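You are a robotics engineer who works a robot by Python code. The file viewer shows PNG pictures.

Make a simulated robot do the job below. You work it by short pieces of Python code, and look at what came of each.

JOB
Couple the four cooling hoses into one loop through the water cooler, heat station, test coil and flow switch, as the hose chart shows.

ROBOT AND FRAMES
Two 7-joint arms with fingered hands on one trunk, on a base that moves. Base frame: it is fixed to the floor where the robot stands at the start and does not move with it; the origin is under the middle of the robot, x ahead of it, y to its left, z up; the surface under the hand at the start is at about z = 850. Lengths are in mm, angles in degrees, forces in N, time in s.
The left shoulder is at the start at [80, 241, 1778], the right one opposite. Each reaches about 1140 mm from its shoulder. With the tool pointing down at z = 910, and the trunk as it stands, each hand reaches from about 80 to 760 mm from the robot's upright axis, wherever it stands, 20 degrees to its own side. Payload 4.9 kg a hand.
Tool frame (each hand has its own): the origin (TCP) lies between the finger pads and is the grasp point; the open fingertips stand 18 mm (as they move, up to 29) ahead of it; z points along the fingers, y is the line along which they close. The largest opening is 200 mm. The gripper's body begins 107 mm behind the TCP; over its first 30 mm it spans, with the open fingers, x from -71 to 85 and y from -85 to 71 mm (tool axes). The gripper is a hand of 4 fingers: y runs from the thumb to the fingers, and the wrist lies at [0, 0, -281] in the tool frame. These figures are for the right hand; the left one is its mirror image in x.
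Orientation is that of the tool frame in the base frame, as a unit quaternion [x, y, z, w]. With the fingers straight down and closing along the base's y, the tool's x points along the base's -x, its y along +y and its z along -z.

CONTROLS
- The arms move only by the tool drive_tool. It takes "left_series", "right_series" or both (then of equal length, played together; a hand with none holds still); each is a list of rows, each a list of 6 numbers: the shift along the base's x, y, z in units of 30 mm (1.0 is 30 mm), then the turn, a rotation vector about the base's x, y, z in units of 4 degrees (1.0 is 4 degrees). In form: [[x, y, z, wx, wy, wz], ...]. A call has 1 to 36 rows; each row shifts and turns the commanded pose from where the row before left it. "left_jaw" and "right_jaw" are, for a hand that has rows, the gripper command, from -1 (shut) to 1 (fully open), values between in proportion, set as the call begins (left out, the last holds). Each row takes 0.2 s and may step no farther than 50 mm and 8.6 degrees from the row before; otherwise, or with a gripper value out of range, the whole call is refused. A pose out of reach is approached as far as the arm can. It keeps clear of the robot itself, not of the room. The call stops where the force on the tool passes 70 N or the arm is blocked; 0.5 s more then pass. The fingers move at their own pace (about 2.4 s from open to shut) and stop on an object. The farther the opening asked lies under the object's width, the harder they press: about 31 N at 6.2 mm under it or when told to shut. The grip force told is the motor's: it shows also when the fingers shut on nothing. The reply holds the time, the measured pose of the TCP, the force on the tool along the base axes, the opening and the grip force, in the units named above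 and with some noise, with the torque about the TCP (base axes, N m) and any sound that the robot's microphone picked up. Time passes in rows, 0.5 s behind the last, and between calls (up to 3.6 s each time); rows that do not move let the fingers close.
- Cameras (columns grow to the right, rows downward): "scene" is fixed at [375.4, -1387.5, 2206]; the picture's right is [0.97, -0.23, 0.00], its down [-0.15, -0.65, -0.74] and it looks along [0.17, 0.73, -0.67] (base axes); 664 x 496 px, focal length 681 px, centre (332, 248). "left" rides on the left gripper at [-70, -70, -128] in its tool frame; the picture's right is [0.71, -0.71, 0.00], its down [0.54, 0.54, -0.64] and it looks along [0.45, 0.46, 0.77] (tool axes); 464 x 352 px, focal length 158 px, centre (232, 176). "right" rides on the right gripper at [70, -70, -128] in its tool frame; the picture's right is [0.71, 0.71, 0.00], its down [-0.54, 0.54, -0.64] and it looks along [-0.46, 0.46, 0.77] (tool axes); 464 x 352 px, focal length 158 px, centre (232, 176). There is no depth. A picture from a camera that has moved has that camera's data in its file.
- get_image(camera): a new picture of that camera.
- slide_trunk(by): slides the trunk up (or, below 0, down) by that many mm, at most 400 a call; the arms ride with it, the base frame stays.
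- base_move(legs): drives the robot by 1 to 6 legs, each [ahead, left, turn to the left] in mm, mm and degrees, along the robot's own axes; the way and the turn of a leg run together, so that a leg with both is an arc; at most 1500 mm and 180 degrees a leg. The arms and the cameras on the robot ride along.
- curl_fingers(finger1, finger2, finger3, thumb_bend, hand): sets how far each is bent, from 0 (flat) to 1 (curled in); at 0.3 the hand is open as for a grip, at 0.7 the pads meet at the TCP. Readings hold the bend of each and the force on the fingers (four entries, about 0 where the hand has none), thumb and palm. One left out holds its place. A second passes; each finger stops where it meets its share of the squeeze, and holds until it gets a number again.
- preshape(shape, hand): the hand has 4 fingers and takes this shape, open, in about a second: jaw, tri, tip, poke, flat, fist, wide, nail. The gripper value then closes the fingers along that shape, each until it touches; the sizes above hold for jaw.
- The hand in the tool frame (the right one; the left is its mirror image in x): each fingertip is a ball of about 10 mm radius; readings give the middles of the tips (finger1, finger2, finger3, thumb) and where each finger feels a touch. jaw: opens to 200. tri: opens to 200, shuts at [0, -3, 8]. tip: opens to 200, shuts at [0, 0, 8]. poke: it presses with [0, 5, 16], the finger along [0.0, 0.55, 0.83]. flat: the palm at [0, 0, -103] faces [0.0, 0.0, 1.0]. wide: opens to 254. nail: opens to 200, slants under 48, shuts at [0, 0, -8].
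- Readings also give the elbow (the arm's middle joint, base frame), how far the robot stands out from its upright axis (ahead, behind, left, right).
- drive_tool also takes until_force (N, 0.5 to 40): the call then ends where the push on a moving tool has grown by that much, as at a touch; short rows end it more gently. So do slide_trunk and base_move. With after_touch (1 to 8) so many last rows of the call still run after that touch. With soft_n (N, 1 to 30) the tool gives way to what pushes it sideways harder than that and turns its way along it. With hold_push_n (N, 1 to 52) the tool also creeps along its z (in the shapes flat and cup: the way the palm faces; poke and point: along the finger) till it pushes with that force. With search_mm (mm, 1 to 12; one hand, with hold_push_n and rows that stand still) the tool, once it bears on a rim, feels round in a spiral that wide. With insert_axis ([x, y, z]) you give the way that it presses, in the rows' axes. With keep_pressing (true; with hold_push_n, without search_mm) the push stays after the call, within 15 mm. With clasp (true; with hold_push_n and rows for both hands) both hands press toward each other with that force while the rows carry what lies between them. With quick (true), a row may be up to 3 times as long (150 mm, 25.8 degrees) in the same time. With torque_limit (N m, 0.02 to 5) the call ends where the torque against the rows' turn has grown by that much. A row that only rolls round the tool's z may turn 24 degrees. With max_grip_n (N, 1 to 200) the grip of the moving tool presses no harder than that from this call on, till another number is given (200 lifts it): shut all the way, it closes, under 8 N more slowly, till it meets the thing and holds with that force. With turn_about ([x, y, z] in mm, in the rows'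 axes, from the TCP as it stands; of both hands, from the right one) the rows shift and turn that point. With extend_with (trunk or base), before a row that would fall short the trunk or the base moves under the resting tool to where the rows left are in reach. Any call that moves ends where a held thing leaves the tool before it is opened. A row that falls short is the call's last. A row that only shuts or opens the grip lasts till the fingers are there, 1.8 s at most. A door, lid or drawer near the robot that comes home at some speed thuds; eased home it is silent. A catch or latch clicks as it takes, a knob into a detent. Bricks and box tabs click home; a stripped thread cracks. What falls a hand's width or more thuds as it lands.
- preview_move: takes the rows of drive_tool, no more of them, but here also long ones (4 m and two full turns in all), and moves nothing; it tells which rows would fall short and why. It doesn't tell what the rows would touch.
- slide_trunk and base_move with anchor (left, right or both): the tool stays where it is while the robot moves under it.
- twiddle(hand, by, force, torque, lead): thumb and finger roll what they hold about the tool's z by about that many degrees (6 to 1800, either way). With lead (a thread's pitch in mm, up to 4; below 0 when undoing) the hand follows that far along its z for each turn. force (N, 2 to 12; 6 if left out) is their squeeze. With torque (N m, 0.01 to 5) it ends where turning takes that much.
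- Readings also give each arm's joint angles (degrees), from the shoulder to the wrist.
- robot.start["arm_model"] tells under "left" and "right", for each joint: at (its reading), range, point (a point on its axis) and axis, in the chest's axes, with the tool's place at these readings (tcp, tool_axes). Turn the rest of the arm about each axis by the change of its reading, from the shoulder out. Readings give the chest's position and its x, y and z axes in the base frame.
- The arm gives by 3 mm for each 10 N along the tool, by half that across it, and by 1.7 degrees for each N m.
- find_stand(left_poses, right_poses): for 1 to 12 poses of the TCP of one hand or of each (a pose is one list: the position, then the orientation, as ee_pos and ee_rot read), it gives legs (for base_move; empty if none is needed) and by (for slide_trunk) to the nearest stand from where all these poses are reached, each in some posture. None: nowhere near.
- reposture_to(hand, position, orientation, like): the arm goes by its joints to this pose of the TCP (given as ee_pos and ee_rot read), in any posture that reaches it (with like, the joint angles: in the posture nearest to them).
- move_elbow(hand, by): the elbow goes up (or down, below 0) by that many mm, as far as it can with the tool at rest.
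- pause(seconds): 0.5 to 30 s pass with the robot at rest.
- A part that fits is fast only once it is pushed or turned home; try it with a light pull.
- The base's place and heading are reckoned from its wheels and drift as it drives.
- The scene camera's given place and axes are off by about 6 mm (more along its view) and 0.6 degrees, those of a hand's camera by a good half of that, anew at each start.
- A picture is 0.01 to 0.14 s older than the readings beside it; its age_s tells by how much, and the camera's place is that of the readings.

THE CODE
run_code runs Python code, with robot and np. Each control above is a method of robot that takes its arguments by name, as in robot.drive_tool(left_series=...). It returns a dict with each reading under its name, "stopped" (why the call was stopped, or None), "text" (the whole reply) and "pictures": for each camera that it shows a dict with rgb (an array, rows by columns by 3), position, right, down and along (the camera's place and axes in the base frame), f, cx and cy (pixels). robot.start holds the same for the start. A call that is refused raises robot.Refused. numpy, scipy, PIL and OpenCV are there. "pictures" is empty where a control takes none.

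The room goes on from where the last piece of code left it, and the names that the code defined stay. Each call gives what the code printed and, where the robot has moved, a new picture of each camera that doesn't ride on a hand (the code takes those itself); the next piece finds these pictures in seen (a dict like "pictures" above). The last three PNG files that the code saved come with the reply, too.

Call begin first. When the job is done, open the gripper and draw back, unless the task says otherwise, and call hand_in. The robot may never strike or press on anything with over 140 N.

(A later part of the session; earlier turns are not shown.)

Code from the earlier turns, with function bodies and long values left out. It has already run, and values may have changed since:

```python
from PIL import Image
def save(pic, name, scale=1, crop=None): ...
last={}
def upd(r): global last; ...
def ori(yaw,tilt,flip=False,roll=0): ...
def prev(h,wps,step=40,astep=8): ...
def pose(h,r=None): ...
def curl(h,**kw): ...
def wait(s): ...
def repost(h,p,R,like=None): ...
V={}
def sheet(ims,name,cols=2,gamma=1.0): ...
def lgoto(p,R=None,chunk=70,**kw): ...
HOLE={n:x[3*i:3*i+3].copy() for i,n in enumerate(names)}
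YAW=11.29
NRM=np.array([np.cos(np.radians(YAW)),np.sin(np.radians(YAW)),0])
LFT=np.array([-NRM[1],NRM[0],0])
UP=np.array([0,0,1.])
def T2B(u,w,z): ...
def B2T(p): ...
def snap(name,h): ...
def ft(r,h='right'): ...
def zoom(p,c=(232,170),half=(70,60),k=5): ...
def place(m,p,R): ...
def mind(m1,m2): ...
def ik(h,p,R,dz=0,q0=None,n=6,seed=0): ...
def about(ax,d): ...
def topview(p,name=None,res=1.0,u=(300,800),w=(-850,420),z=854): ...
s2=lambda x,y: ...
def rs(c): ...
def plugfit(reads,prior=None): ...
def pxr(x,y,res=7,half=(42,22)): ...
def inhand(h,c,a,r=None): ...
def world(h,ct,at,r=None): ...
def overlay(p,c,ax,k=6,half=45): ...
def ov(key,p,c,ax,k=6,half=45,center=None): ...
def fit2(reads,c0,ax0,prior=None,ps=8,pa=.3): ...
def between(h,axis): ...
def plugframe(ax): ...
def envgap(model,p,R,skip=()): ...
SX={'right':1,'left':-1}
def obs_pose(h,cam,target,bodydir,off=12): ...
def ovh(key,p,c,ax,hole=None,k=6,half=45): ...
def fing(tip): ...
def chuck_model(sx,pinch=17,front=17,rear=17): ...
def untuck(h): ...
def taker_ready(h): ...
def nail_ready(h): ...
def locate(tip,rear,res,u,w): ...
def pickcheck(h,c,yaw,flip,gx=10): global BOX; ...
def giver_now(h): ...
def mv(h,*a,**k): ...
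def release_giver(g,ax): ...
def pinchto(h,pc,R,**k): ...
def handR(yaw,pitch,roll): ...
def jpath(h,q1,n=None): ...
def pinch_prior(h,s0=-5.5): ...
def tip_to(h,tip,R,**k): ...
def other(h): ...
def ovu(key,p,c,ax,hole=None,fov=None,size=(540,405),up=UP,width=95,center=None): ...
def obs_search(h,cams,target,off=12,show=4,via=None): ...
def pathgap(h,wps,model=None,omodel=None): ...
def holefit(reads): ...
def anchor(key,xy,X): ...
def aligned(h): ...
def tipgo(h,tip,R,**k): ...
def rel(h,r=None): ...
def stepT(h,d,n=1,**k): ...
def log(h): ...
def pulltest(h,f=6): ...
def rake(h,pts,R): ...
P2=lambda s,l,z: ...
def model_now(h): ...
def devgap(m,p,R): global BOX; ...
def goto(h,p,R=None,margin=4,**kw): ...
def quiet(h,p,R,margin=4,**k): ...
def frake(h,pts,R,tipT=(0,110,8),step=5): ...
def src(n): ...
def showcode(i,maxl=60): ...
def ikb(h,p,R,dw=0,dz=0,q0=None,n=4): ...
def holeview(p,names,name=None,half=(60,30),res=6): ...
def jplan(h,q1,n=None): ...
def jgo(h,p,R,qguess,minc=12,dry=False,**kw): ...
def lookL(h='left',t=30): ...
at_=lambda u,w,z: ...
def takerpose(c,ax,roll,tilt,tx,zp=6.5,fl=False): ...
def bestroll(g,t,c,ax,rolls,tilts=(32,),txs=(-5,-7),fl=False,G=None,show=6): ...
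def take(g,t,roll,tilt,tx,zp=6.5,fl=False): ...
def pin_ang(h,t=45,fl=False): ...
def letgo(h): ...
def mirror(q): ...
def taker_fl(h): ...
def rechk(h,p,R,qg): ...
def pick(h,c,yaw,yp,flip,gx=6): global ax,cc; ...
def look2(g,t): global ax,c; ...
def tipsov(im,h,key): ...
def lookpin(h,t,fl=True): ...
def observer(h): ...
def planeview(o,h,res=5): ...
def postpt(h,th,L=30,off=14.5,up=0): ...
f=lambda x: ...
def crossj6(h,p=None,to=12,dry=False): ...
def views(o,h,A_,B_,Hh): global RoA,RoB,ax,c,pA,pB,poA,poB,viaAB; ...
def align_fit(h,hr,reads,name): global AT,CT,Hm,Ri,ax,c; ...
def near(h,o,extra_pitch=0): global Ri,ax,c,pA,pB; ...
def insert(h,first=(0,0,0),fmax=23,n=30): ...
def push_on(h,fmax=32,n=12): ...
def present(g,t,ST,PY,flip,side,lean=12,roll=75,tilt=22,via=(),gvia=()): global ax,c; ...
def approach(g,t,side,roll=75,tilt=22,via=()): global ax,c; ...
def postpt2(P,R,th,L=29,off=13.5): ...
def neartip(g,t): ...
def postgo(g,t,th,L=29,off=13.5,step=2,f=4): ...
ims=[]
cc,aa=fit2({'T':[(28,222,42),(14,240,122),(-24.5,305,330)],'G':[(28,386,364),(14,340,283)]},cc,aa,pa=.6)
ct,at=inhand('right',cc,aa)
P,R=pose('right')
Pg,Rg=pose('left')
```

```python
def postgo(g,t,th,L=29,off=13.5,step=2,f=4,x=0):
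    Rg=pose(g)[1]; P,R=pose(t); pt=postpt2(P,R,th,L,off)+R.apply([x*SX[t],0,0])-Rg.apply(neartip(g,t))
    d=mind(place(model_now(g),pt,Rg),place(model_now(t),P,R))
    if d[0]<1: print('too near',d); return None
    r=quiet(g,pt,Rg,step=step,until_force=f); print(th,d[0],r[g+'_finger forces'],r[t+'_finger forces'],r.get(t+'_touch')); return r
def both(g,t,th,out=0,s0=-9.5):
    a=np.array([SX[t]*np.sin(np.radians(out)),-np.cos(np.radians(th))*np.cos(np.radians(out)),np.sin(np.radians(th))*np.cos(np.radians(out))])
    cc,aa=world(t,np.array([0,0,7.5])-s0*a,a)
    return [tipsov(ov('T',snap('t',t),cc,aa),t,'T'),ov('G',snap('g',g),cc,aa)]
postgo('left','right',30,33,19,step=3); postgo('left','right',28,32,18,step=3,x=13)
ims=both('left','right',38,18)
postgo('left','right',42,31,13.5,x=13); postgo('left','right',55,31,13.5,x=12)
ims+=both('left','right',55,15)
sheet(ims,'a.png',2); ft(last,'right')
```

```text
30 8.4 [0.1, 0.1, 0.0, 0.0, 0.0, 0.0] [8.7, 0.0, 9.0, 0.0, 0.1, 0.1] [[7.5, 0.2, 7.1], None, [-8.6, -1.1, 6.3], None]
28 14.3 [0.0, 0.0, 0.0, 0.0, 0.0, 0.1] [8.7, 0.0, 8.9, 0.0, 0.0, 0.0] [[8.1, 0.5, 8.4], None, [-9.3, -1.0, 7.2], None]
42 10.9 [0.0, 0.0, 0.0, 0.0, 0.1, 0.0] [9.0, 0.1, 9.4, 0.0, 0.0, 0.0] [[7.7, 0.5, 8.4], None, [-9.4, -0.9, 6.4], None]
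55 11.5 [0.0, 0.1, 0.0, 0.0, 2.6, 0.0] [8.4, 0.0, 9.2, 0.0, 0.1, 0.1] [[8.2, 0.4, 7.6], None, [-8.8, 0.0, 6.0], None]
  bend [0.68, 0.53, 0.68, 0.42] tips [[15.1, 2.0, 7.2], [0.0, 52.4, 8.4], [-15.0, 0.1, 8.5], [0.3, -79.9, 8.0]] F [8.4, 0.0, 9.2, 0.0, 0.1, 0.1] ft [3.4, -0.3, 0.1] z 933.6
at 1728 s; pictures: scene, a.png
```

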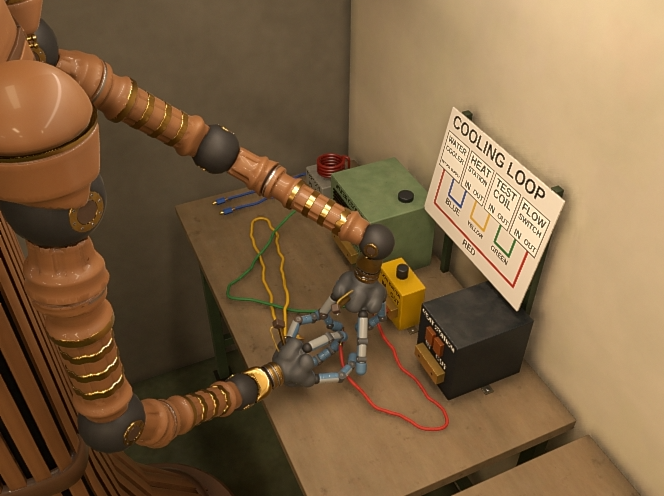

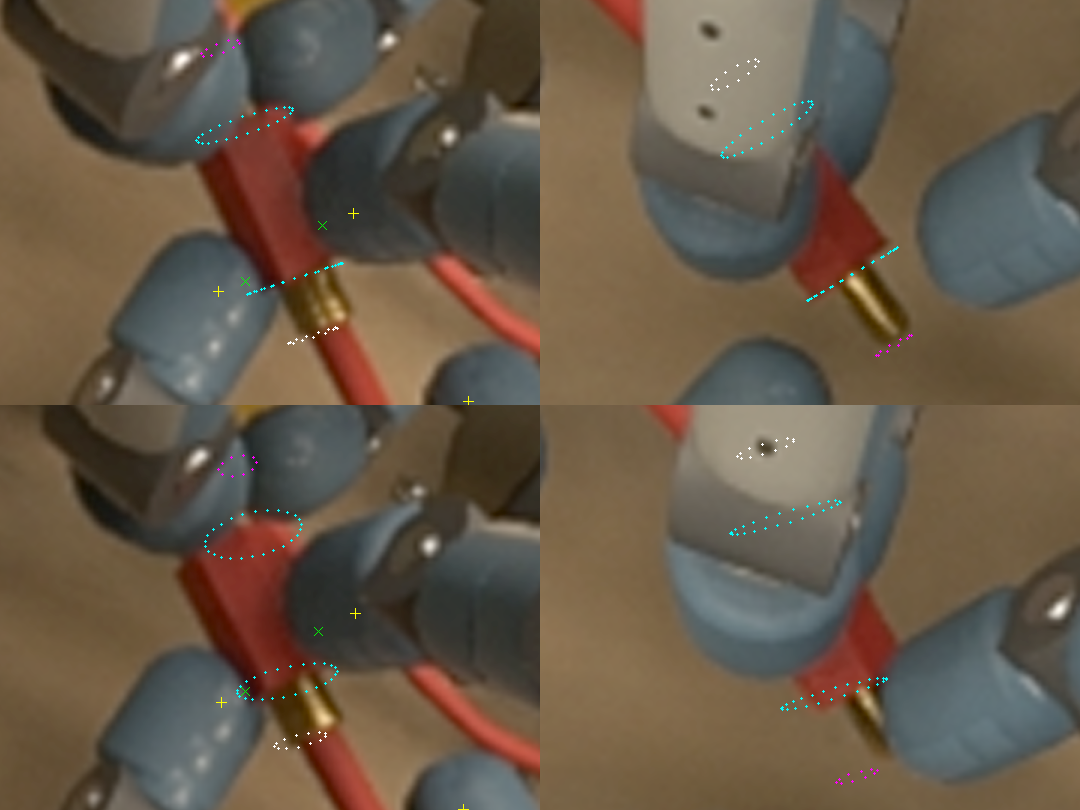

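```python
postgo('left','right',30,36,20,step=3,x=13); ft(last,'right')
p,Rl=pose('left'); r=goto('left',p+UP*25+LFT*8,Rl,step=5,until_force=3); goto('left',p+UP*80+LFT*30,Rl,step=15)
lgoto(T2B(560,-150,1090),Rl); ft(last,'right'); print(last['right_touch'])
P,R=pose('right')
crossj6('right',p=P+UP*15-NRM*10,to=15); ft(last,'right')
R3=handR(YAW+88,-8,90); tg=T2B(565,-400,955)
pv=prev('right',[(tg-R3.apply([0,0,8]),R3)]); print(pv,ik('right',tg,R3,q0=last['right_joint angles'])[0][:4])
sheet(lookpin('right',55),'a.png',2)
```

```text
30 13.6 [0.0, 0.0, 0.0, 0.1, 0.0, 0.0] [9.0, 0.1, 9.3, 0.0, 0.0, 0.0] [[7.7, -0.5, 7.8], None, [-8.7, 0.6, 7.2], None]
  bend [0.68, 0.53, 0.68, 0.42] tips [[14.5, 0.8, 7.1], [0.0, 52.4, 8.4], [-14.9, -1.5, 8.1], [0.3, -79.9, 8.0]] F [9.0, 0.1, 9.3, 0.0, 0.0, 0.0] ft [0.2, 0.1, 0.4] z 931.7
  bend [0.68, 0.53, 0.68, 0.42] tips [[14.5, 0.8, 7.1], [0.0, 52.4, 8.4], [-14.9, -1.5, 8.1], [0.3, -79.9, 8.0]] F [9.0, 0.0, 9.5, 0.0, 0.0, 0.0] ft [0.3, 0.4, -0.2] z 933.3
[[8.3, 0.5, 8.1], None, [-9.1, 0.0, 7.1], None]
[-30. -16.   7.  90.  36. -15.  78.] [ 0.76  0.45 -0.48] (21.1, 16, 11)
[-25.9, -16.2, 4.9, 89.9, 38.6, -15.6, 74.2] [ 550.84 -427.62  948.1 ]
  bend [0.68, 0.53, 0.68, 0.42] tips [[14.5, 0.8, 7.1], [0.0, 52.4, 8.4], [-14.9, -1.5, 8.1], [0.3, -79.9, 8.0]] F [9.0, 0.1, 9.2, 0.1, 0.0, 0.0] ft [-0.3, 0.1, -1.0] z 948.1
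every row is in reach
right fingertips at the last pose, as now bent (base frame): [[633.0, -281.0, 970.0], [684.0, -274.0, 955.0], [632.0, -285.0, 940.0], [554.0, -295.0, 955.0]] (0.0, 28.0, array([  6.,  22.,  -9.,  30.,  88., -85., -38.]), array([ 255., -667., 1280.]))
at 1741 s; pictures: scene, a.png
```

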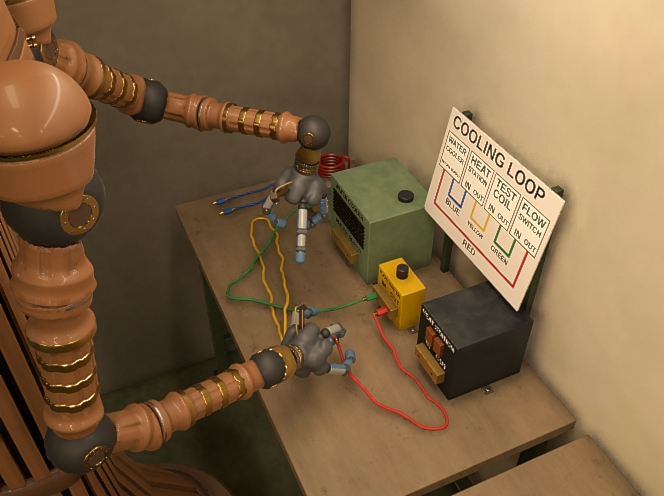

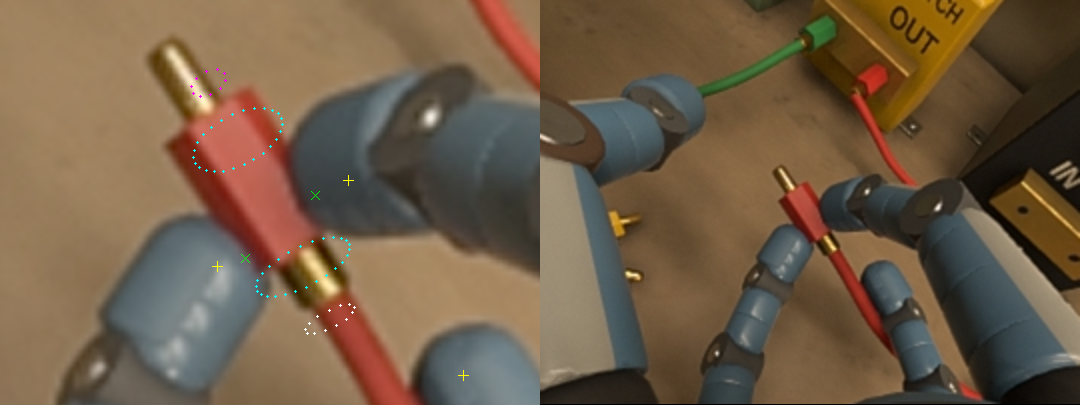

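```python
ims=[]
for yw,t_ in ((60,50),(88,70)):
    R3=handR(YAW+yw,-8,90)
    r=pinchto('right',tg,R3,step=8,astep=3); ft(r,'right'); print(r['right_touch'],r['right_joint angles']); wait(.5)
    ims+=lookpin('right',t_)
    if min(r['right_finger forces'][0],r['right_finger forces'][2])<5: break
sheet(ims,'a.png',2)
```

```text
bend [0.68, 0.53, 0.68, 0.42] tips [[14.5, 0.8, 7.1], [0.0, 52.4, 8.4], [-14.9, -1.5, 8.1], [0.3, -79.9, 8.0]] F [8.5, 0.0, 8.9, 0.0, 0.0, 0.0] ft [-0.3, 0.3, -1.4] z 956.8
[[7.6, 0.0, 8.0], None, [-9.2, -0.3, 7.1], None] [-44.7, -3.0, 40.6, 63.9, 100.9, -57.5, -28.5]
  bend [0.69, 0.53, 0.68, 0.42] tips [[15.7, 1.6, 6.9], [0.0, 52.4, 8.4], [-14.8, -2.0, 8.0], [0.3, -79.9, 8.0]] F [8.7, 0.0, 9.1, 0.0, 0.0, 0.1] ft [0.7, 1.3, 0.5] z 955.6
[[7.4, 1.2, 7.5], None, [-9.0, -1.5, 7.9], None] [-14.4, 23.5, 43.2, 32.5, 56.1, -94.9, -39.7]
at 1752 s; pictures: scene, a.png
```

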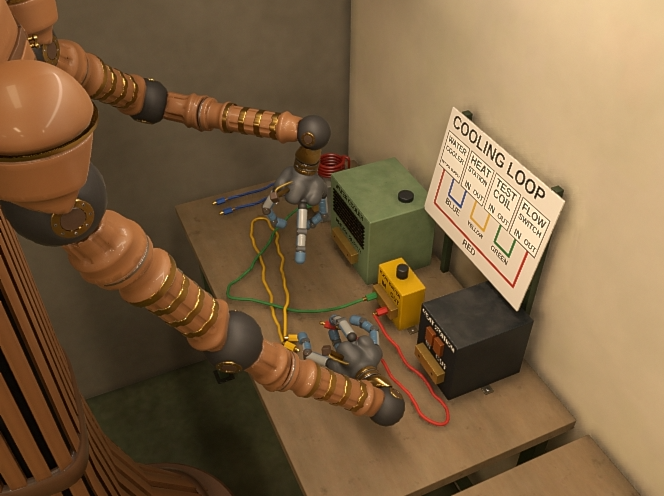

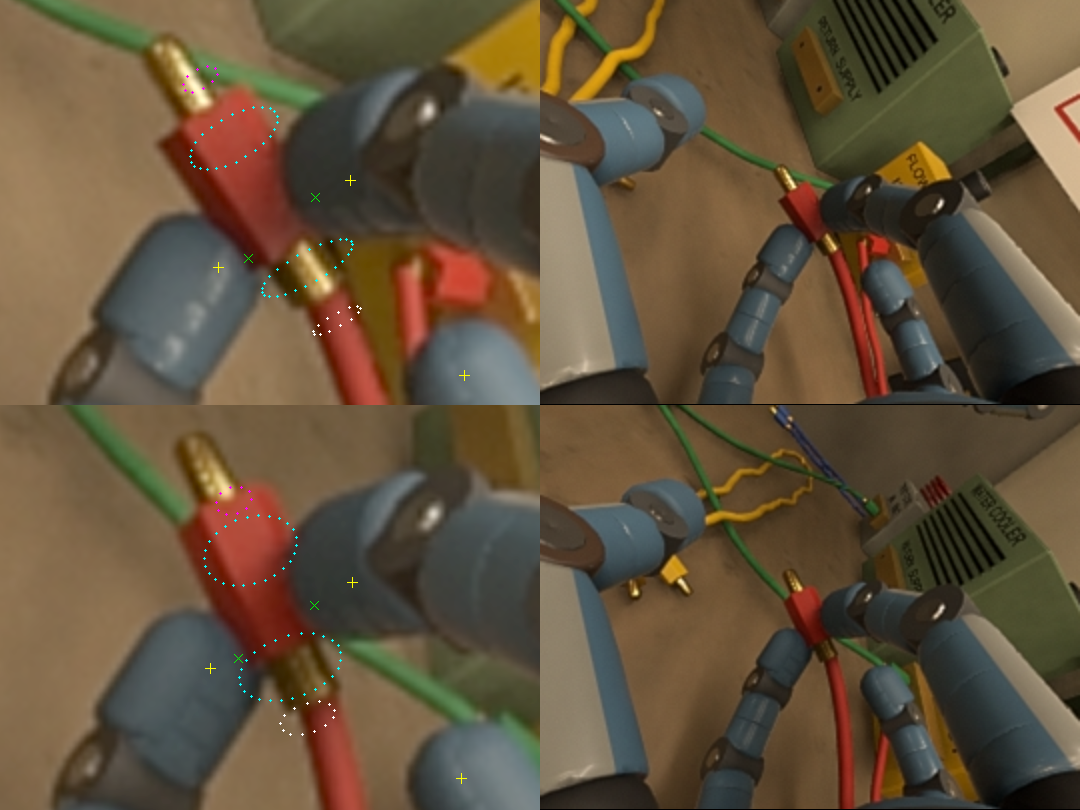

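```python
def pin_ang(h,t=45,fl=True,s0=None):
    s0=S0 if s0 is None else s0
    a=np.array([0,np.cos(np.radians(t))*(-1 if fl else 1),np.sin(np.radians(t))]); return world(h,np.array([0,0,7.])-s0*a,a)
S0=-10.5
ims=[]
for f2,tb,t_ in ((0.58,0.56,50),(0.625,0.61,55),(0.655,0.64,65),(0.675,0.665,75)):
    r=curl('right',finger2=f2,thumb_bend=tb); ft(r,'right'); print(r['right_touch'])
    ims.append(lookpin('right',t_)[0])
    if min(r['right_finger forces'][0],r['right_finger forces'][2])<4: break
sheet(ims,'a.png',2)
```

```text
bend [0.69, 0.57, 0.68, 0.56] tips [[15.7, 1.6, 6.9], [0.8, 42.5, 7.5], [-14.8, -2.0, 8.0], [0.2, -44.3, 7.7]] F [8.9, 0.1, 9.1, 0.0, 0.0, 0.0] ft [-0.8, -0.6, 0.9] z 955.7
[[7.8, 0.3, 8.3], None, [-9.1, -0.8, 6.7], None]
  bend [0.69, 0.62, 0.68, 0.61] tips [[15.7, 1.6, 6.9], [0.0, 30.2, 8.1], [-14.8, -2.0, 8.0], [1.0, -31.5, 7.7]] F [8.8, 0.0, 9.3, 0.0, 0.0, 0.0] ft [-0.1, 0.7, 0.3] z 955.6
[[7.7, 0.6, 7.9], None, [-9.7, -0.3, 7.4], None]
  bend [0.69, 0.65, 0.68, 0.64] tips [[15.7, 1.6, 6.9], [-0.2, 21.8, 8.3], [-14.8, -2.0, 8.0], [-0.2, -24.9, 8.3]] F [8.8, 0.1, 9.2, 0.0, 0.0, 0.0] ft [0.5, 0.5, 0.4] z 955.6
[[8.3, 0.2, 8.6], None, [-9.0, -0.4, 6.9], None]
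  bend [0.69, 0.66, 0.68, 0.65] tips [[15.7, 1.6, 6.9], [0.5, 20.4, 8.3], [-14.8, -2.0, 8.0], [0.0, -20.0, 7.3]] F [9.1, 1.7, 8.9, 0.1, 1.3, 0.0] ft [-0.2, 0.4, -0.8] z 955.6
[[8.2, 0.8, 7.4], [-0.7, 11.7, 7.5], [-9.3, -0.1, 7.3], [1.8, -13.5, 11.7]]
at 1758 s; pictures: scene, a.png
```

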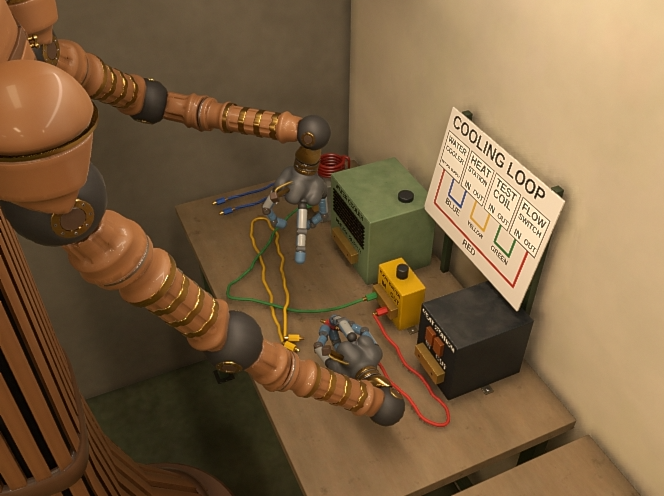

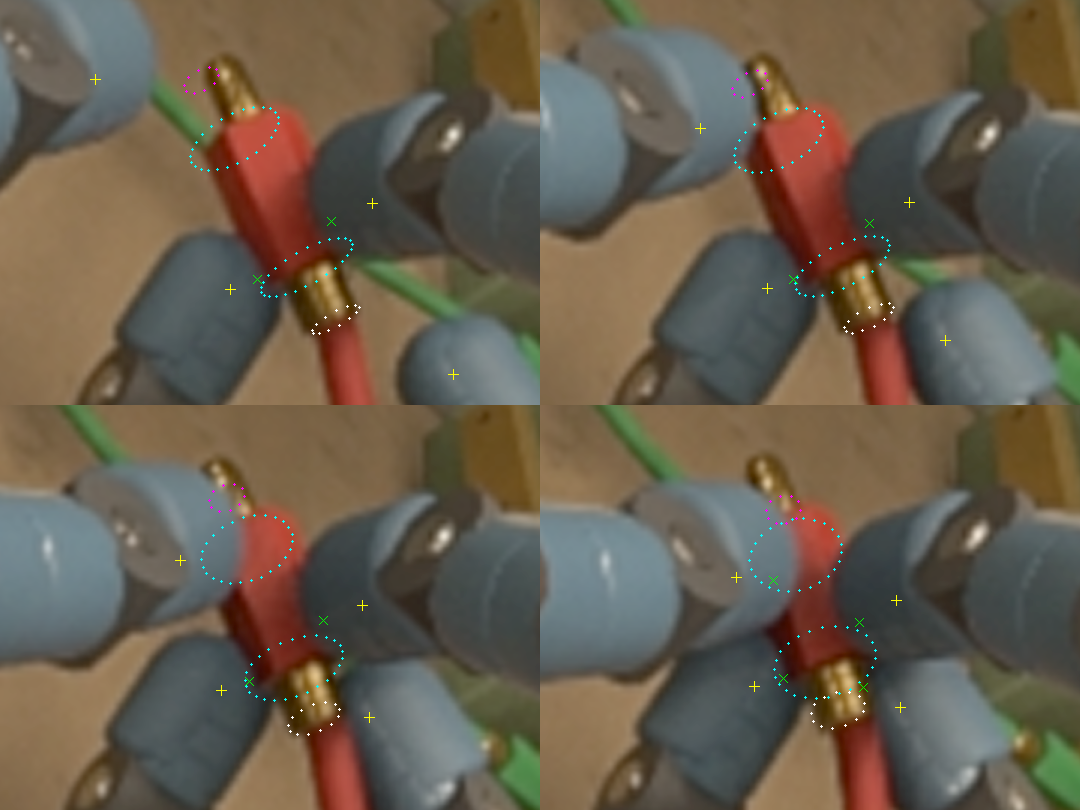

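```python
ims=[]
for f2,tb,t_ in ((0.70,0.70,70),(0.76,0.76,85)):
    r=curl('right',finger2=f2,thumb_bend=tb); r=wait(.5); ft(r,'right'); print(r['right_touch'])
    ims.append(lookpin('right',t_)[0])
    if min(r['right_finger forces'][0],r['right_finger forces'][2])<4: break
sheet(ims,'a.png',2)
```

```text
bend [0.69, 0.64, 0.68, 0.69] tips [[13.7, 3.6, 6.0], [0.3, 18.7, 12.7], [-14.8, -2.0, 8.0], [0.6, -14.4, 9.8]] F [8.8, 4.5, 9.8, 0.0, 5.4, 0.0] ft [1.0, 0.1, -0.4] z 955.7
[[7.2, 2.8, 6.8], [-1.0, 12.0, 11.6], [-10.0, 0.7, 6.9], [2.5, -8.2, 11.9]]
  bend [0.69, 0.63, 0.68, 0.69] tips [[14.4, 7.0, 6.7], [-0.3, 20.6, 14.2], [-15.5, 0.6, 7.6], [0.1, -8.4, 7.4]] F [10.6, 10.0, 8.5, 0.0, 15.8, 0.0] ft [0.2, 0.3, -0.3] z 955.6
[[9.1, 5.1, 6.7], [-1.0, 15.7, 11.5], [-8.8, 1.7, 6.9], [1.7, -3.5, 9.3]]
at 1761 s; pictures: scene, a.png
```

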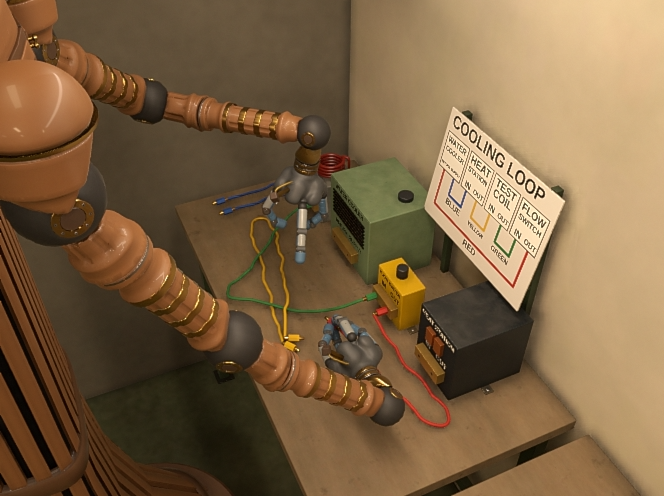

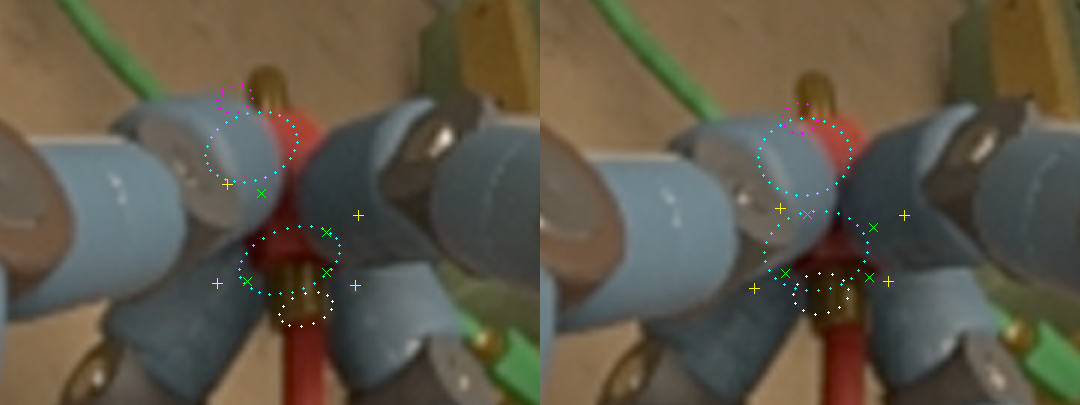

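```python
observer('left')
print(last['left_joint angles'],B2T(last['left_elbow']))
Rl=about(LFT,-25)*ori(YAW+100,0,True)
r=lgoto(T2B(600,-20,1130),Rl); r=upd(robot.move_elbow(hand='left',by=-300)); print(r['left_joint angles'],B2T(r['left_elbow']))
CT,AT=np.array([3,1,17.]),np.array([0.25,-0.35,0.9]); AT/=np.linalg.norm(AT)
W=[(T2B(580,-430,1080),handR(YAW+65,-20,110)),(T2B(600,-420,1250),handR(YAW+45,-30,125)),(T2B(610,-350,1400),handR(YAW+30,-30,135))]
q=last['right_joint angles']
for p_,R_ in W:
    o=ik('right',p_,R_,q0=q)[0]; q=o[2]; print(o[:4])
print(prev('right',W))
```

```text
bend [0.6, 0.6, 0.56, 0.6] tips [[-36.6, -0.1, 8.0], [0.3, 34.9, 8.2], [41.1, -0.3, 12.4], [0.2, -34.9, 7.6]] F [0.1, 0.0, 0.0, 0.1, 0.1, 0.0] ft [0.5, 0.4, 0.2] z 1089.4
[54.8, 50.9, -94.9, 95.5, 56.2, -100.7, 27.9] [ 289.28   88.78 1393.3 ]
[90.0, 7.7, -75.4, 115.2, 12.7, -92.2, 0.9] [  97.66  -95.16 1237.3 ]
(0.0, 50.0, array([-36.,  -5.,  34.,  92.,  72., -65.,  27.]), array([  57., -672., 1231.]))
(0.0, 24.0, array([-26.,  -5.,  15., 123.,  34., -67.,  92.]), array([  52., -660., 1230.]))
(0.0, 14.0, array([-52.,   9.,  26., 133.,   2., -82., 129.]), array([ 129., -577., 1244.]))
every row is in reach
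right fingertips at the last pose, as now bent (base frame): [[682.0, -230.0, 1402.0], [680.0, -232.0, 1381.0], [661.0, -215.0, 1387.0], [669.0, -213.0, 1402.0]]
at 1772 s; pictures: scene
```

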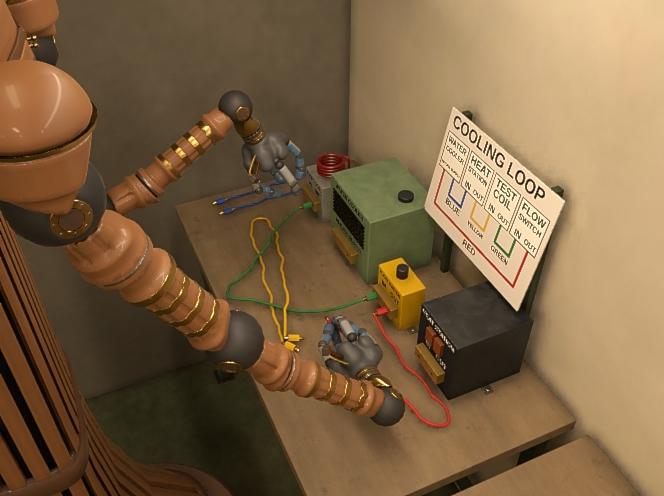

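```python
q_,g,d=rechk('left',*pose('left'),[10,0,0,115,5,-92,0])
if g>30 and d>60:
    try: repost('left',*pose('left'),q_)
    except robot.Refused as e: print(e)
W=[(T2B(560,-400,1080),handR(YAW+65,-12,110)),(T2B(580,-390,1240),handR(YAW+50,-12,125))]
ims=[]
for w_ in W:
    r=goto('right',*w_,step=14,astep=3); ft(r,'right'); print(r['right_joint angles'])
    ims.append(np.array(Image.fromarray(snap('s','scene')['rgb']).crop((200,170,480,450)).resize((560,560),Image.LANCZOS)))
sheet(ims,'a.png',2,0.8)
```

```text
(0.0, 22.0, array([ 33.,   3., -14., 114.,   9., -93.,  -6.]), array([ 113., -142., 1236.])) (110.2, 8, 0) 346.2 [[593.0, -24.0, 1135.0], [602.0, -23.0, 1143.0], [608.0, -24.0, 1146.0], [609.0, -25.0, 1146.0], [608.0, -26.0, 1142.0], [602.0, -26.0, 1135.0]]
None [589.8, 95.8, 1131.0] [36.8, 2.4, -17.7, 115.3, 8.5, -93.6, -6.0] [132.5, -116.9, 1233.2]
  bend [0.69, 0.63, 0.68, 0.69] tips [[14.4, 7.0, 6.7], [-0.3, 20.6, 14.2], [-15.5, 0.6, 7.6], [0.1, -8.4, 7.4]] F [10.4, 10.1, 8.6, 0.1, 15.6, 0.0] ft [-0.4, 0.2, -0.5] z 1079.5
[-50.8, -10.1, 41.5, 90.3, 87.1, -56.2, 19.1]
  bend [0.69, 0.63, 0.68, 0.69] tips [[14.4, 7.0, 6.7], [-0.3, 20.6, 14.2], [-15.5, 0.6, 7.6], [0.1, -8.4, 7.4]] F [10.0, 10.1, 8.7, 0.1, 15.4, 0.0] ft [0.7, -0.5, -1.5] z 1239.8
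[-48.2, -15.3, 32.2, 117.4, 60.0, -40.9, 74.1]
at 1782 s; pictures: scene, a.png
```

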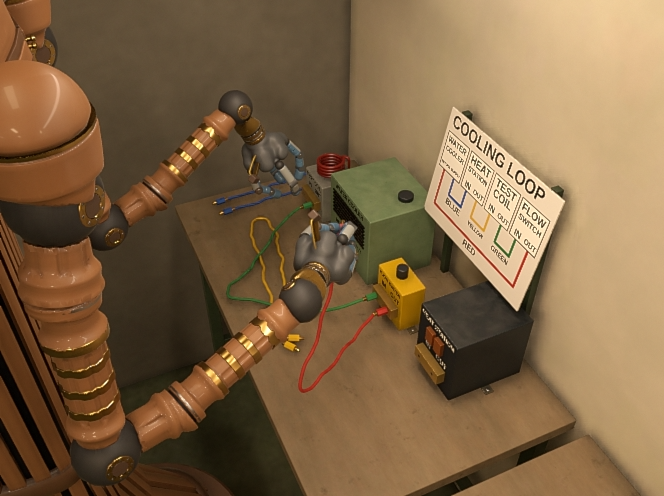

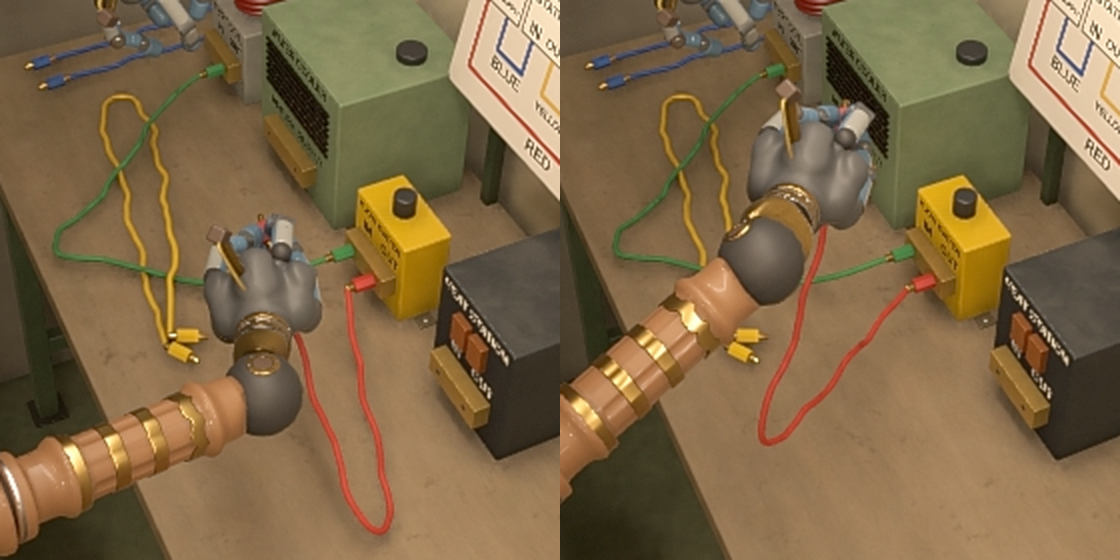

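```python
W=[(T2B(620,-390,1390),handR(YAW+40,-12,135)),(T2B(620,-260,1400),handR(YAW+30,-12,135))]
print(prev('right',W),pathgap('right',W,model_now('right'),place(model_now('left'),*pose('left'))))
ims=[]
for w_ in W:
    r=goto('right',*w_,step=14,astep=3); ft(r,'right'); print(r['right_joint angles'])
    ims.append(np.array(Image.fromarray(snap('s','scene')['rgb']).crop((180,130,480,430)).resize((560,560),Image.LANCZOS)))
sheet(ims,'a.png',2,0.8)
save(snap('l','left'),'b.png',2)
```

```text
every row is in reach
right fingertips at the last pose, as now bent (base frame): [[675.0, -139.0, 1405.0], [678.0, -137.0, 1384.0], [657.0, -121.0, 1389.0], [662.0, -123.0, 1406.0]] ((236.5, 6, 2), 181.5)
  goto err [1.75 0.67 3.  ] 0.4 ["right joints allow a turn about the tool's z of: [60.0, -280.0]", 'stops so far: 2, the hardest at 89 N']
  bend [0.69, 0.63, 0.68, 0.69] tips [[14.4, 7.0, 6.7], [-0.3, 20.6, 14.2], [-15.5, 0.6, 7.6], [0.1, -8.4, 7.4]] F [9.7, 10.4, 8.9, 0.1, 15.3, 0.0] ft [0.0, -0.2, -1.3] z 1393.0
[-42.4, -3.7, 27.9, 131.2, 32.0, -54.9, 110.8]
  bend [0.7, 0.63, 0.69, 0.69] tips [[11.6, 1.8, 6.0], [-1.5, 22.1, 14.9], [-14.5, -0.1, 6.5], [-0.4, -6.9, 5.7]] F [8.8, 11.5, 9.2, 0.0, 13.8, 0.0] ft [-0.7, 0.3, 0.1] z 1398.9
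[-52.0, 3.0, 14.5, 125.5, -9.4, -50.6, 142.0]
at 1789 s; pictures: scene, a.png, b.png
```

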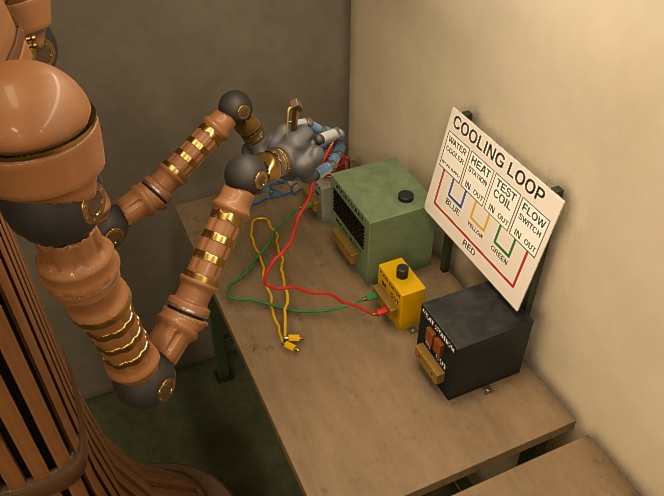

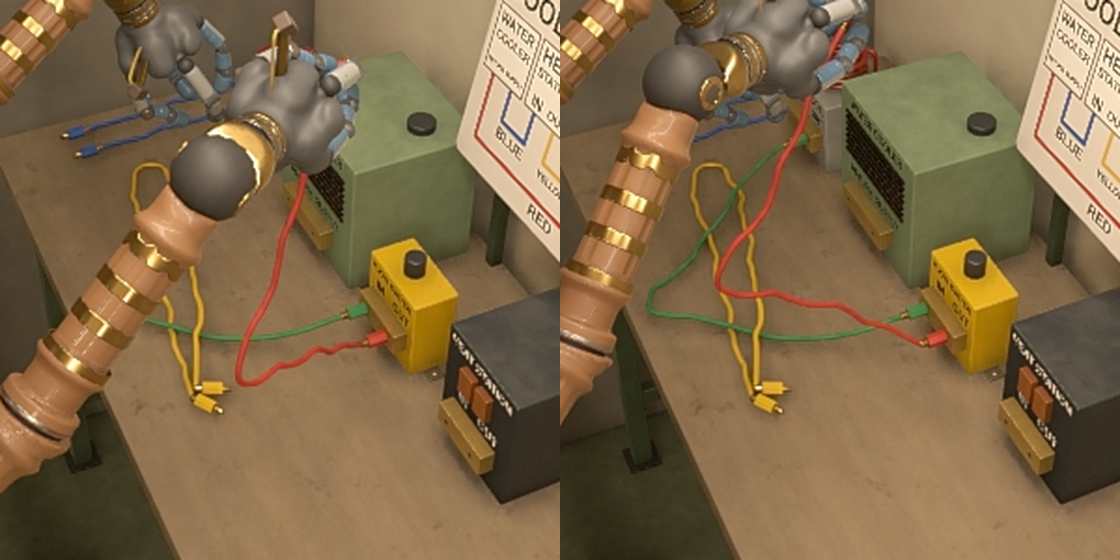

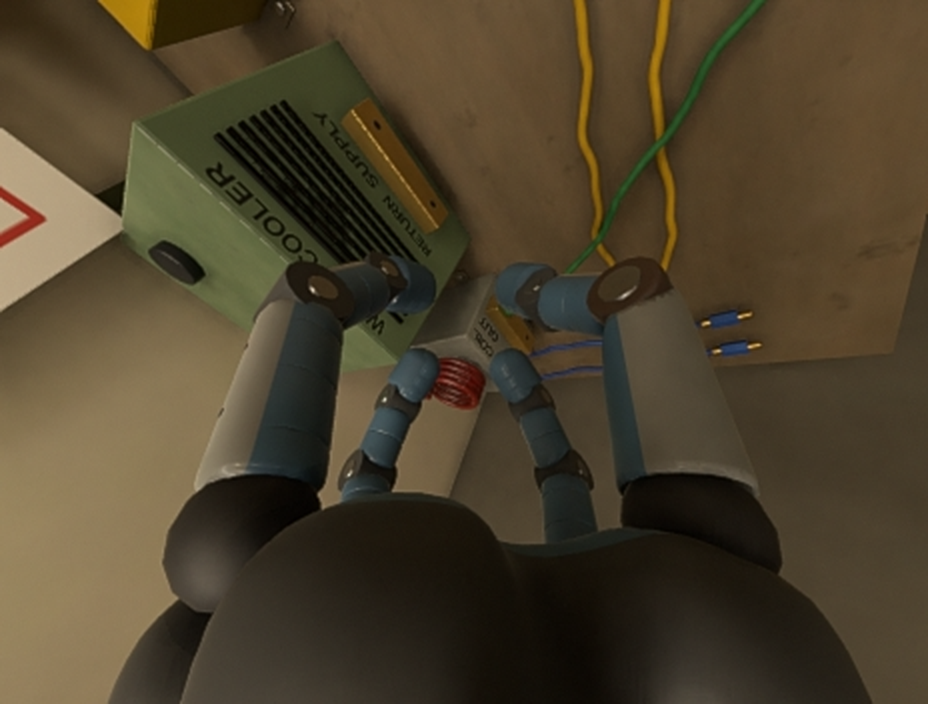

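```python
print(last['right_touch']); ims=lookpin('right',75)
r=upd(robot.slide_trunk(by=-50)); print(r['stopped'])
r=upd(robot.base_move(legs=[[0,220,0]])); print(r['stopped'],B2T(r['chest position']),B2T(r['left_elbow']),B2T(r['left_ee_pos']),B2T(r['right_ee_pos']))
r=upd(robot.slide_trunk(by=-60)); print(r['stopped'],r['chest position']); ft(r,'right'); print(r['right_touch'])
ims+=lookpin('right',75)
sheet(ims,'a.png',2)
```

```text
[[7.3, 2.4, 9.5], [-2.3, 17.4, 10.9], [-9.0, 1.3, 6.6], [0.6, -0.6, 7.9]]
None
None [ -22.53 -182.83 1628.8 ] [ 113.25   76.41 1185.6 ] [ 599.56  198.46 1081.4 ] [ 622.02  -38.93 1347.4 ]
None [14.4, -186.8, 1570.8]
  bend [0.7, 0.63, 0.69, 0.69] tips [[11.6, 1.8, 6.0], [-1.5, 22.1, 14.9], [-14.5, -0.1, 6.5], [-0.4, -6.9, 5.7]] F [9.0, 11.5, 9.1, 0.0, 14.0, 0.0] ft [0.7, -0.6, -1.4] z 1288.9
[[6.7, 2.3, 8.9], [-2.4, 17.3, 12.4], [-9.4, 2.3, 7.6], [0.6, -1.0, 8.3]]
at 1794 s; pictures: scene, a.png
```

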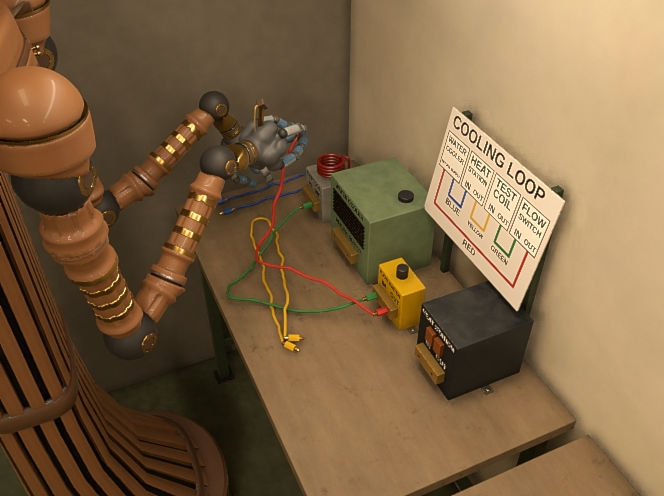

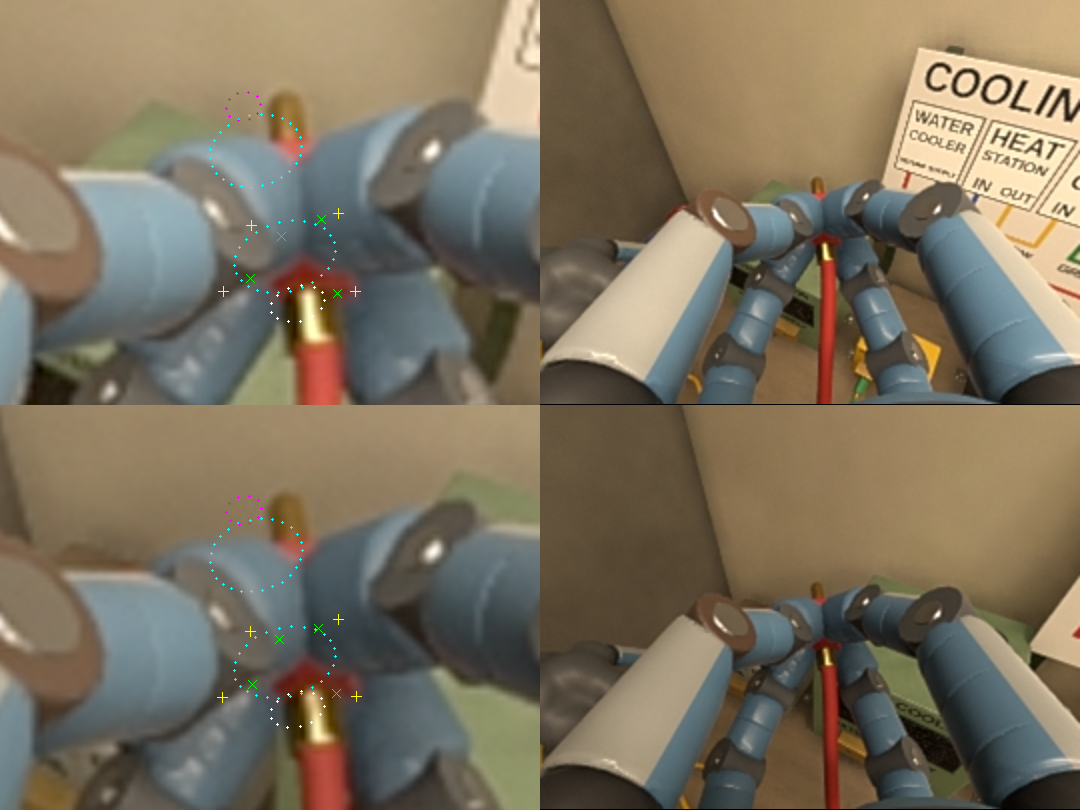

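```python
print(last['right_joint angles'])
Rm=handR(YAW+25,-15,135); pm=T2B(610,-60,1010)
jgo('right',pm,Rm,[-35,0,10,80,0,15,135],dry=True)
r=jgo('right',pm,Rm,[-35,0,10,80,0,15,135]); ft(r,'right'); print(r['right_touch'])
sheet(lookpin('right',75),'a.png',2); topview(snap('s','scene'),'b.png',1.0)
```

```text
[-54.8, 2.8, 17.2, 125.2, -9.5, -50.1, 142.0]
target (0.0, 42.0, array([ 49., -24., -63.,  96.,  25., -15.,  87.]), array([ -29., -285., 1153.]))
gaps (108.1, 6, 11) 153.7 zmin 995.0
target (0.0, 42.0, array([ 49., -24., -63.,  96.,  25., -15.,  87.]), array([ -29., -285., 1153.]))
gaps (108.1, 6, 11) 153.7 zmin 995.0
[-14.8, -6.4, -22.2, 96.2, -38.6, -19.5, 173.2] [ 615.83  -58.7  1003.9 ]
  bend [0.7, 0.63, 0.69, 0.69] tips [[11.6, 1.8, 6.0], [-1.5, 22.1, 14.9], [-13.6, -0.6, 7.0], [-0.4, -6.9, 5.7]] F [0.0, 11.6, 9.4, 0.0, 14.9, 0.0] ft [0.9, -0.1, 1.5] z 1003.9
[None, [-1.4, 17.3, 11.9], [-8.7, 1.0, 7.1], [0.9, -1.3, 8.2]]
at 1801 s; pictures: scene, a.png, b.png
```

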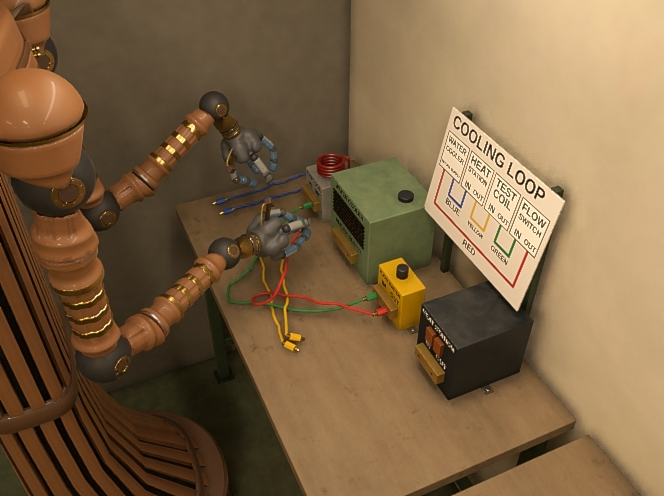

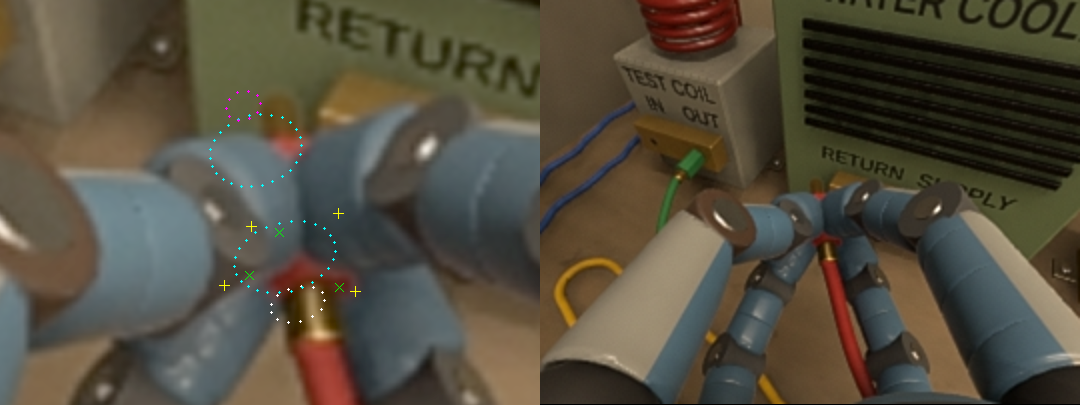

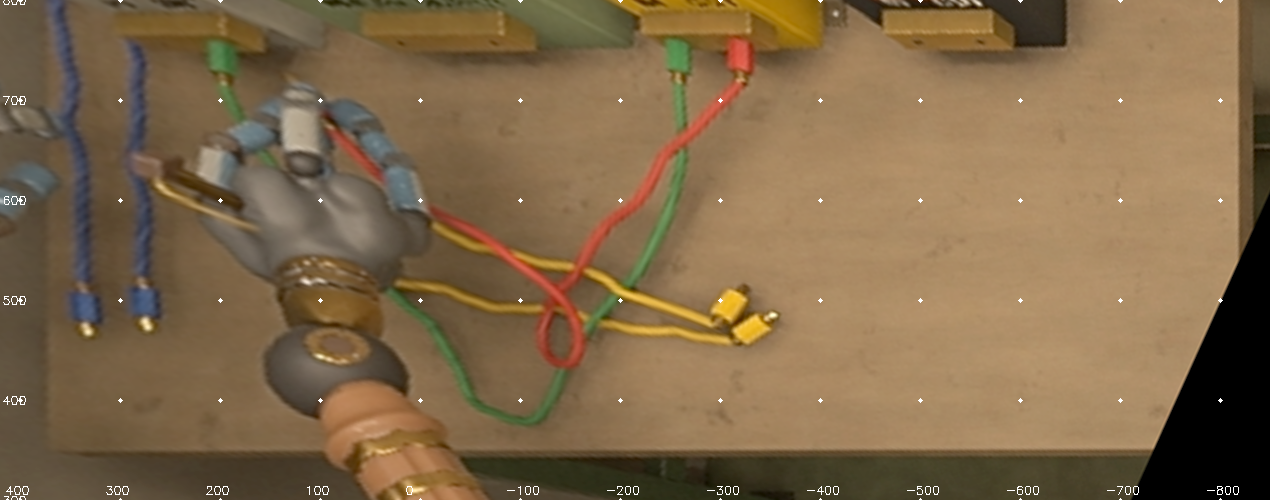

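```python
Hh=HOLE['coolRET']
CT,AT=np.array([2,5,16.]),np.array([0.33,-0.33,0.88]); AT/=np.linalg.norm(AT)
P,R=pose('right'); r=crossj6('right',p=P-UP*30,to=16); ft(last,'right'); print(last['right_touch'])
Ri=handR(YAW,-25,135); pi_=Hh-NRM*30-Ri.apply(CT+28*AT)
print(prev('right',[(pi_-NRM*20+UP*15,Ri),(pi_,Ri)]),ik('right',pi_,Ri,q0=last['right_joint angles'])[0][:4],envgap(model_now('right'),pi_,Ri))
```

```text
[-11.  -5. -18.  81. -39.  16. 173.] [ 0.79  0.61 -0.01] (69.0, 17, 11)
[-27.4, -4.8, -3.0, 80.9, -32.0, 15.2, 168.2] [615.94 -59.13 974.5 ]
  bend [0.7, 0.63, 0.69, 0.69] tips [[11.6, 1.8, 6.0], [-1.5, 22.1, 14.9], [-13.6, -0.6, 7.0], [-0.4, -6.9, 5.7]] F [0.0, 11.7, 9.8, 0.1, 15.4, 0.0] ft [0.8, 0.3, 0.4] z 974.5
[None, [-1.5, 17.6, 12.2], [-8.4, 0.6, 6.9], [1.2, -2.8, 8.2]]
every row is in reach
right fingertips at the last pose, as now bent (base frame): [[664.0, 86.0, 921.0], [662.0, 81.0, 896.0], [654.0, 105.0, 905.0], [660.0, 101.0, 919.0]] (0.0, 11.0, array([-96.,  47., 110.,  69.,  16.,   7.,  72.]), array([  60., -114., 1253.])) (32.5, 8, 11)
at 1807 s; pictures: scene
```

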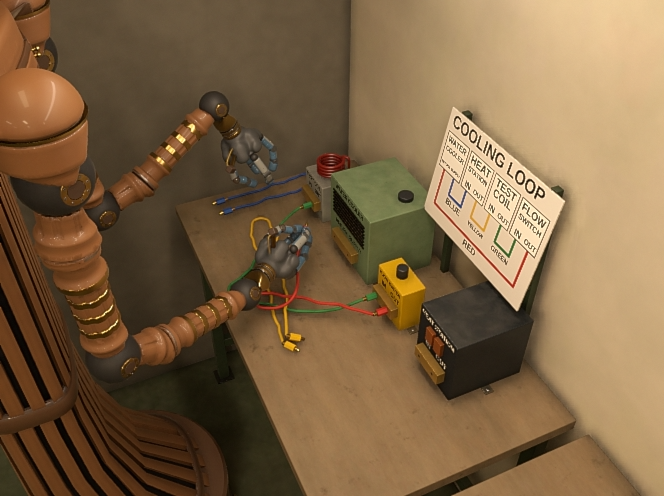

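```python
r=goto('right',T2B(635,-52,945),handR(YAW+8,-10,135),step=8,astep=3); print(r['right_joint angles'])
r=goto('right',pi_-NRM*15+UP*10,Ri,step=8,astep=3); r=goto('right',pi_,Ri,step=5,until_force=4); ft(r,'right'); print(r['right_joint angles'],r['right_touch'])
B=obs_search('left',[Hh-NRM*110+LFT*70+UP*280,Hh-NRM*90+LFT*90+UP*265,Hh-NRM*130+LFT*50+UP*300],Hh-NRM*25,show=5)
A=obs_search('left',[Hh-NRM*70+LFT*190+UP*170,Hh-NRM*70+LFT*190+UP*130,Hh-NRM*90+LFT*230+UP*130],Hh-NRM*25,show=6)
for L_ in (A[:4],B[:4]):
    for x in L_: print(ik('left',x[6],x[7],q0=last['left_joint angles'])[0][:4])
sheet([ovu('L',snap('b','right'),*world('right',CT,AT),Hh,center=pose('right')[0]+NRM*25)],'a.png',1)
```

```text
[2.7, 5.0, -56.2, 74.4, 94.8, 42.8, 53.2]
  bend [0.7, 0.63, 0.69, 0.69] tips [[11.6, 1.8, 6.0], [-1.5, 22.1, 14.9], [-13.6, -0.6, 7.0], [-0.4, -6.9, 5.7]] F [0.0, 12.0, 9.6, 0.0, 16.0, 0.0] ft [0.8, 1.2, -0.1] z 916.5
[-7.5, 16.1, -56.2, 71.3, 127.5, 58.8, 40.6] [None, [-0.8, 17.1, 11.8], [-8.7, 1.0, 7.1], [0.7, -2.6, 6.9]]
976 (True, array([ 600.3 ,    9.23, 1209.4 ]), 210, 19.9, 59.4) [ 681.06   48.44 1074.78]
956 (True, array([ 600.3 ,    9.23, 1209.4 ]), 180, 58.7, 36.0) [ 647.88   55.84 1061.93]
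952 (True, array([ 620.3 ,   29.23, 1189.4 ]), 180, 42.2, 43.1) [ 661.49   63.44 1036.7 ]
947 (True, array([ 640.3 ,   49.23, 1174.4 ]), 180, 27.3, 39.2) [ 673.28   70.05 1017.36]
925 (True, array([ 620.3 ,   29.23, 1189.4 ]), 150, 70.3, 19.8) [ 627.81   51.9  1029.36]
902 (True, array([ 660.3 ,  149.23, 1079.4 ]), 150, 38.8, 27.3) [651.07  78.24 934.28]
870 (True, array([ 640.3 ,  189.23, 1039.4 ]), 0, 26.3, 26.4) [ 675.13   31.44 1030.87]
868 (True, array([ 640.3 ,  189.23, 1039.4 ]), 120, 24.6, 26.7) [616.08  70.62 932.03]
(0.1, 32.0, array([ 57.,  22., -46.,  67.,  77., -83.,  59.]), array([ 186.,  197., 1166.]))
(0.1, 39.0, array([  66.,   33.,  -72.,   86.,   77.,  -76., -122.]), array([ 196.,  267., 1202.]))
(0.0, 29.0, array([ 57.,  11., -33.,  72.,  75., -86.,  85.]), array([ 138.,  136., 1137.]))
(0.2, 19.0, array([ 52.,  30., -57., 100.,  44., -96.,  33.]), array([ 235.,  222., 1195.]))
(0.0, 23.0, array([ 64.,  23., -65., 107.,  40., -92.,  59.]), array([ 172.,  205., 1165.]))
(0.1, 28.0, array([ 66.,  28., -69., 100.,  49., -87.,  59.]), array([ 184.,  238., 1182.]))
(0.1, 30.0, array([ 62.,  30., -65.,  91.,  56., -85.,  55.]), array([ 202.,  243., 1191.]))
at 1812 s; pictures: scene, a.png
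```

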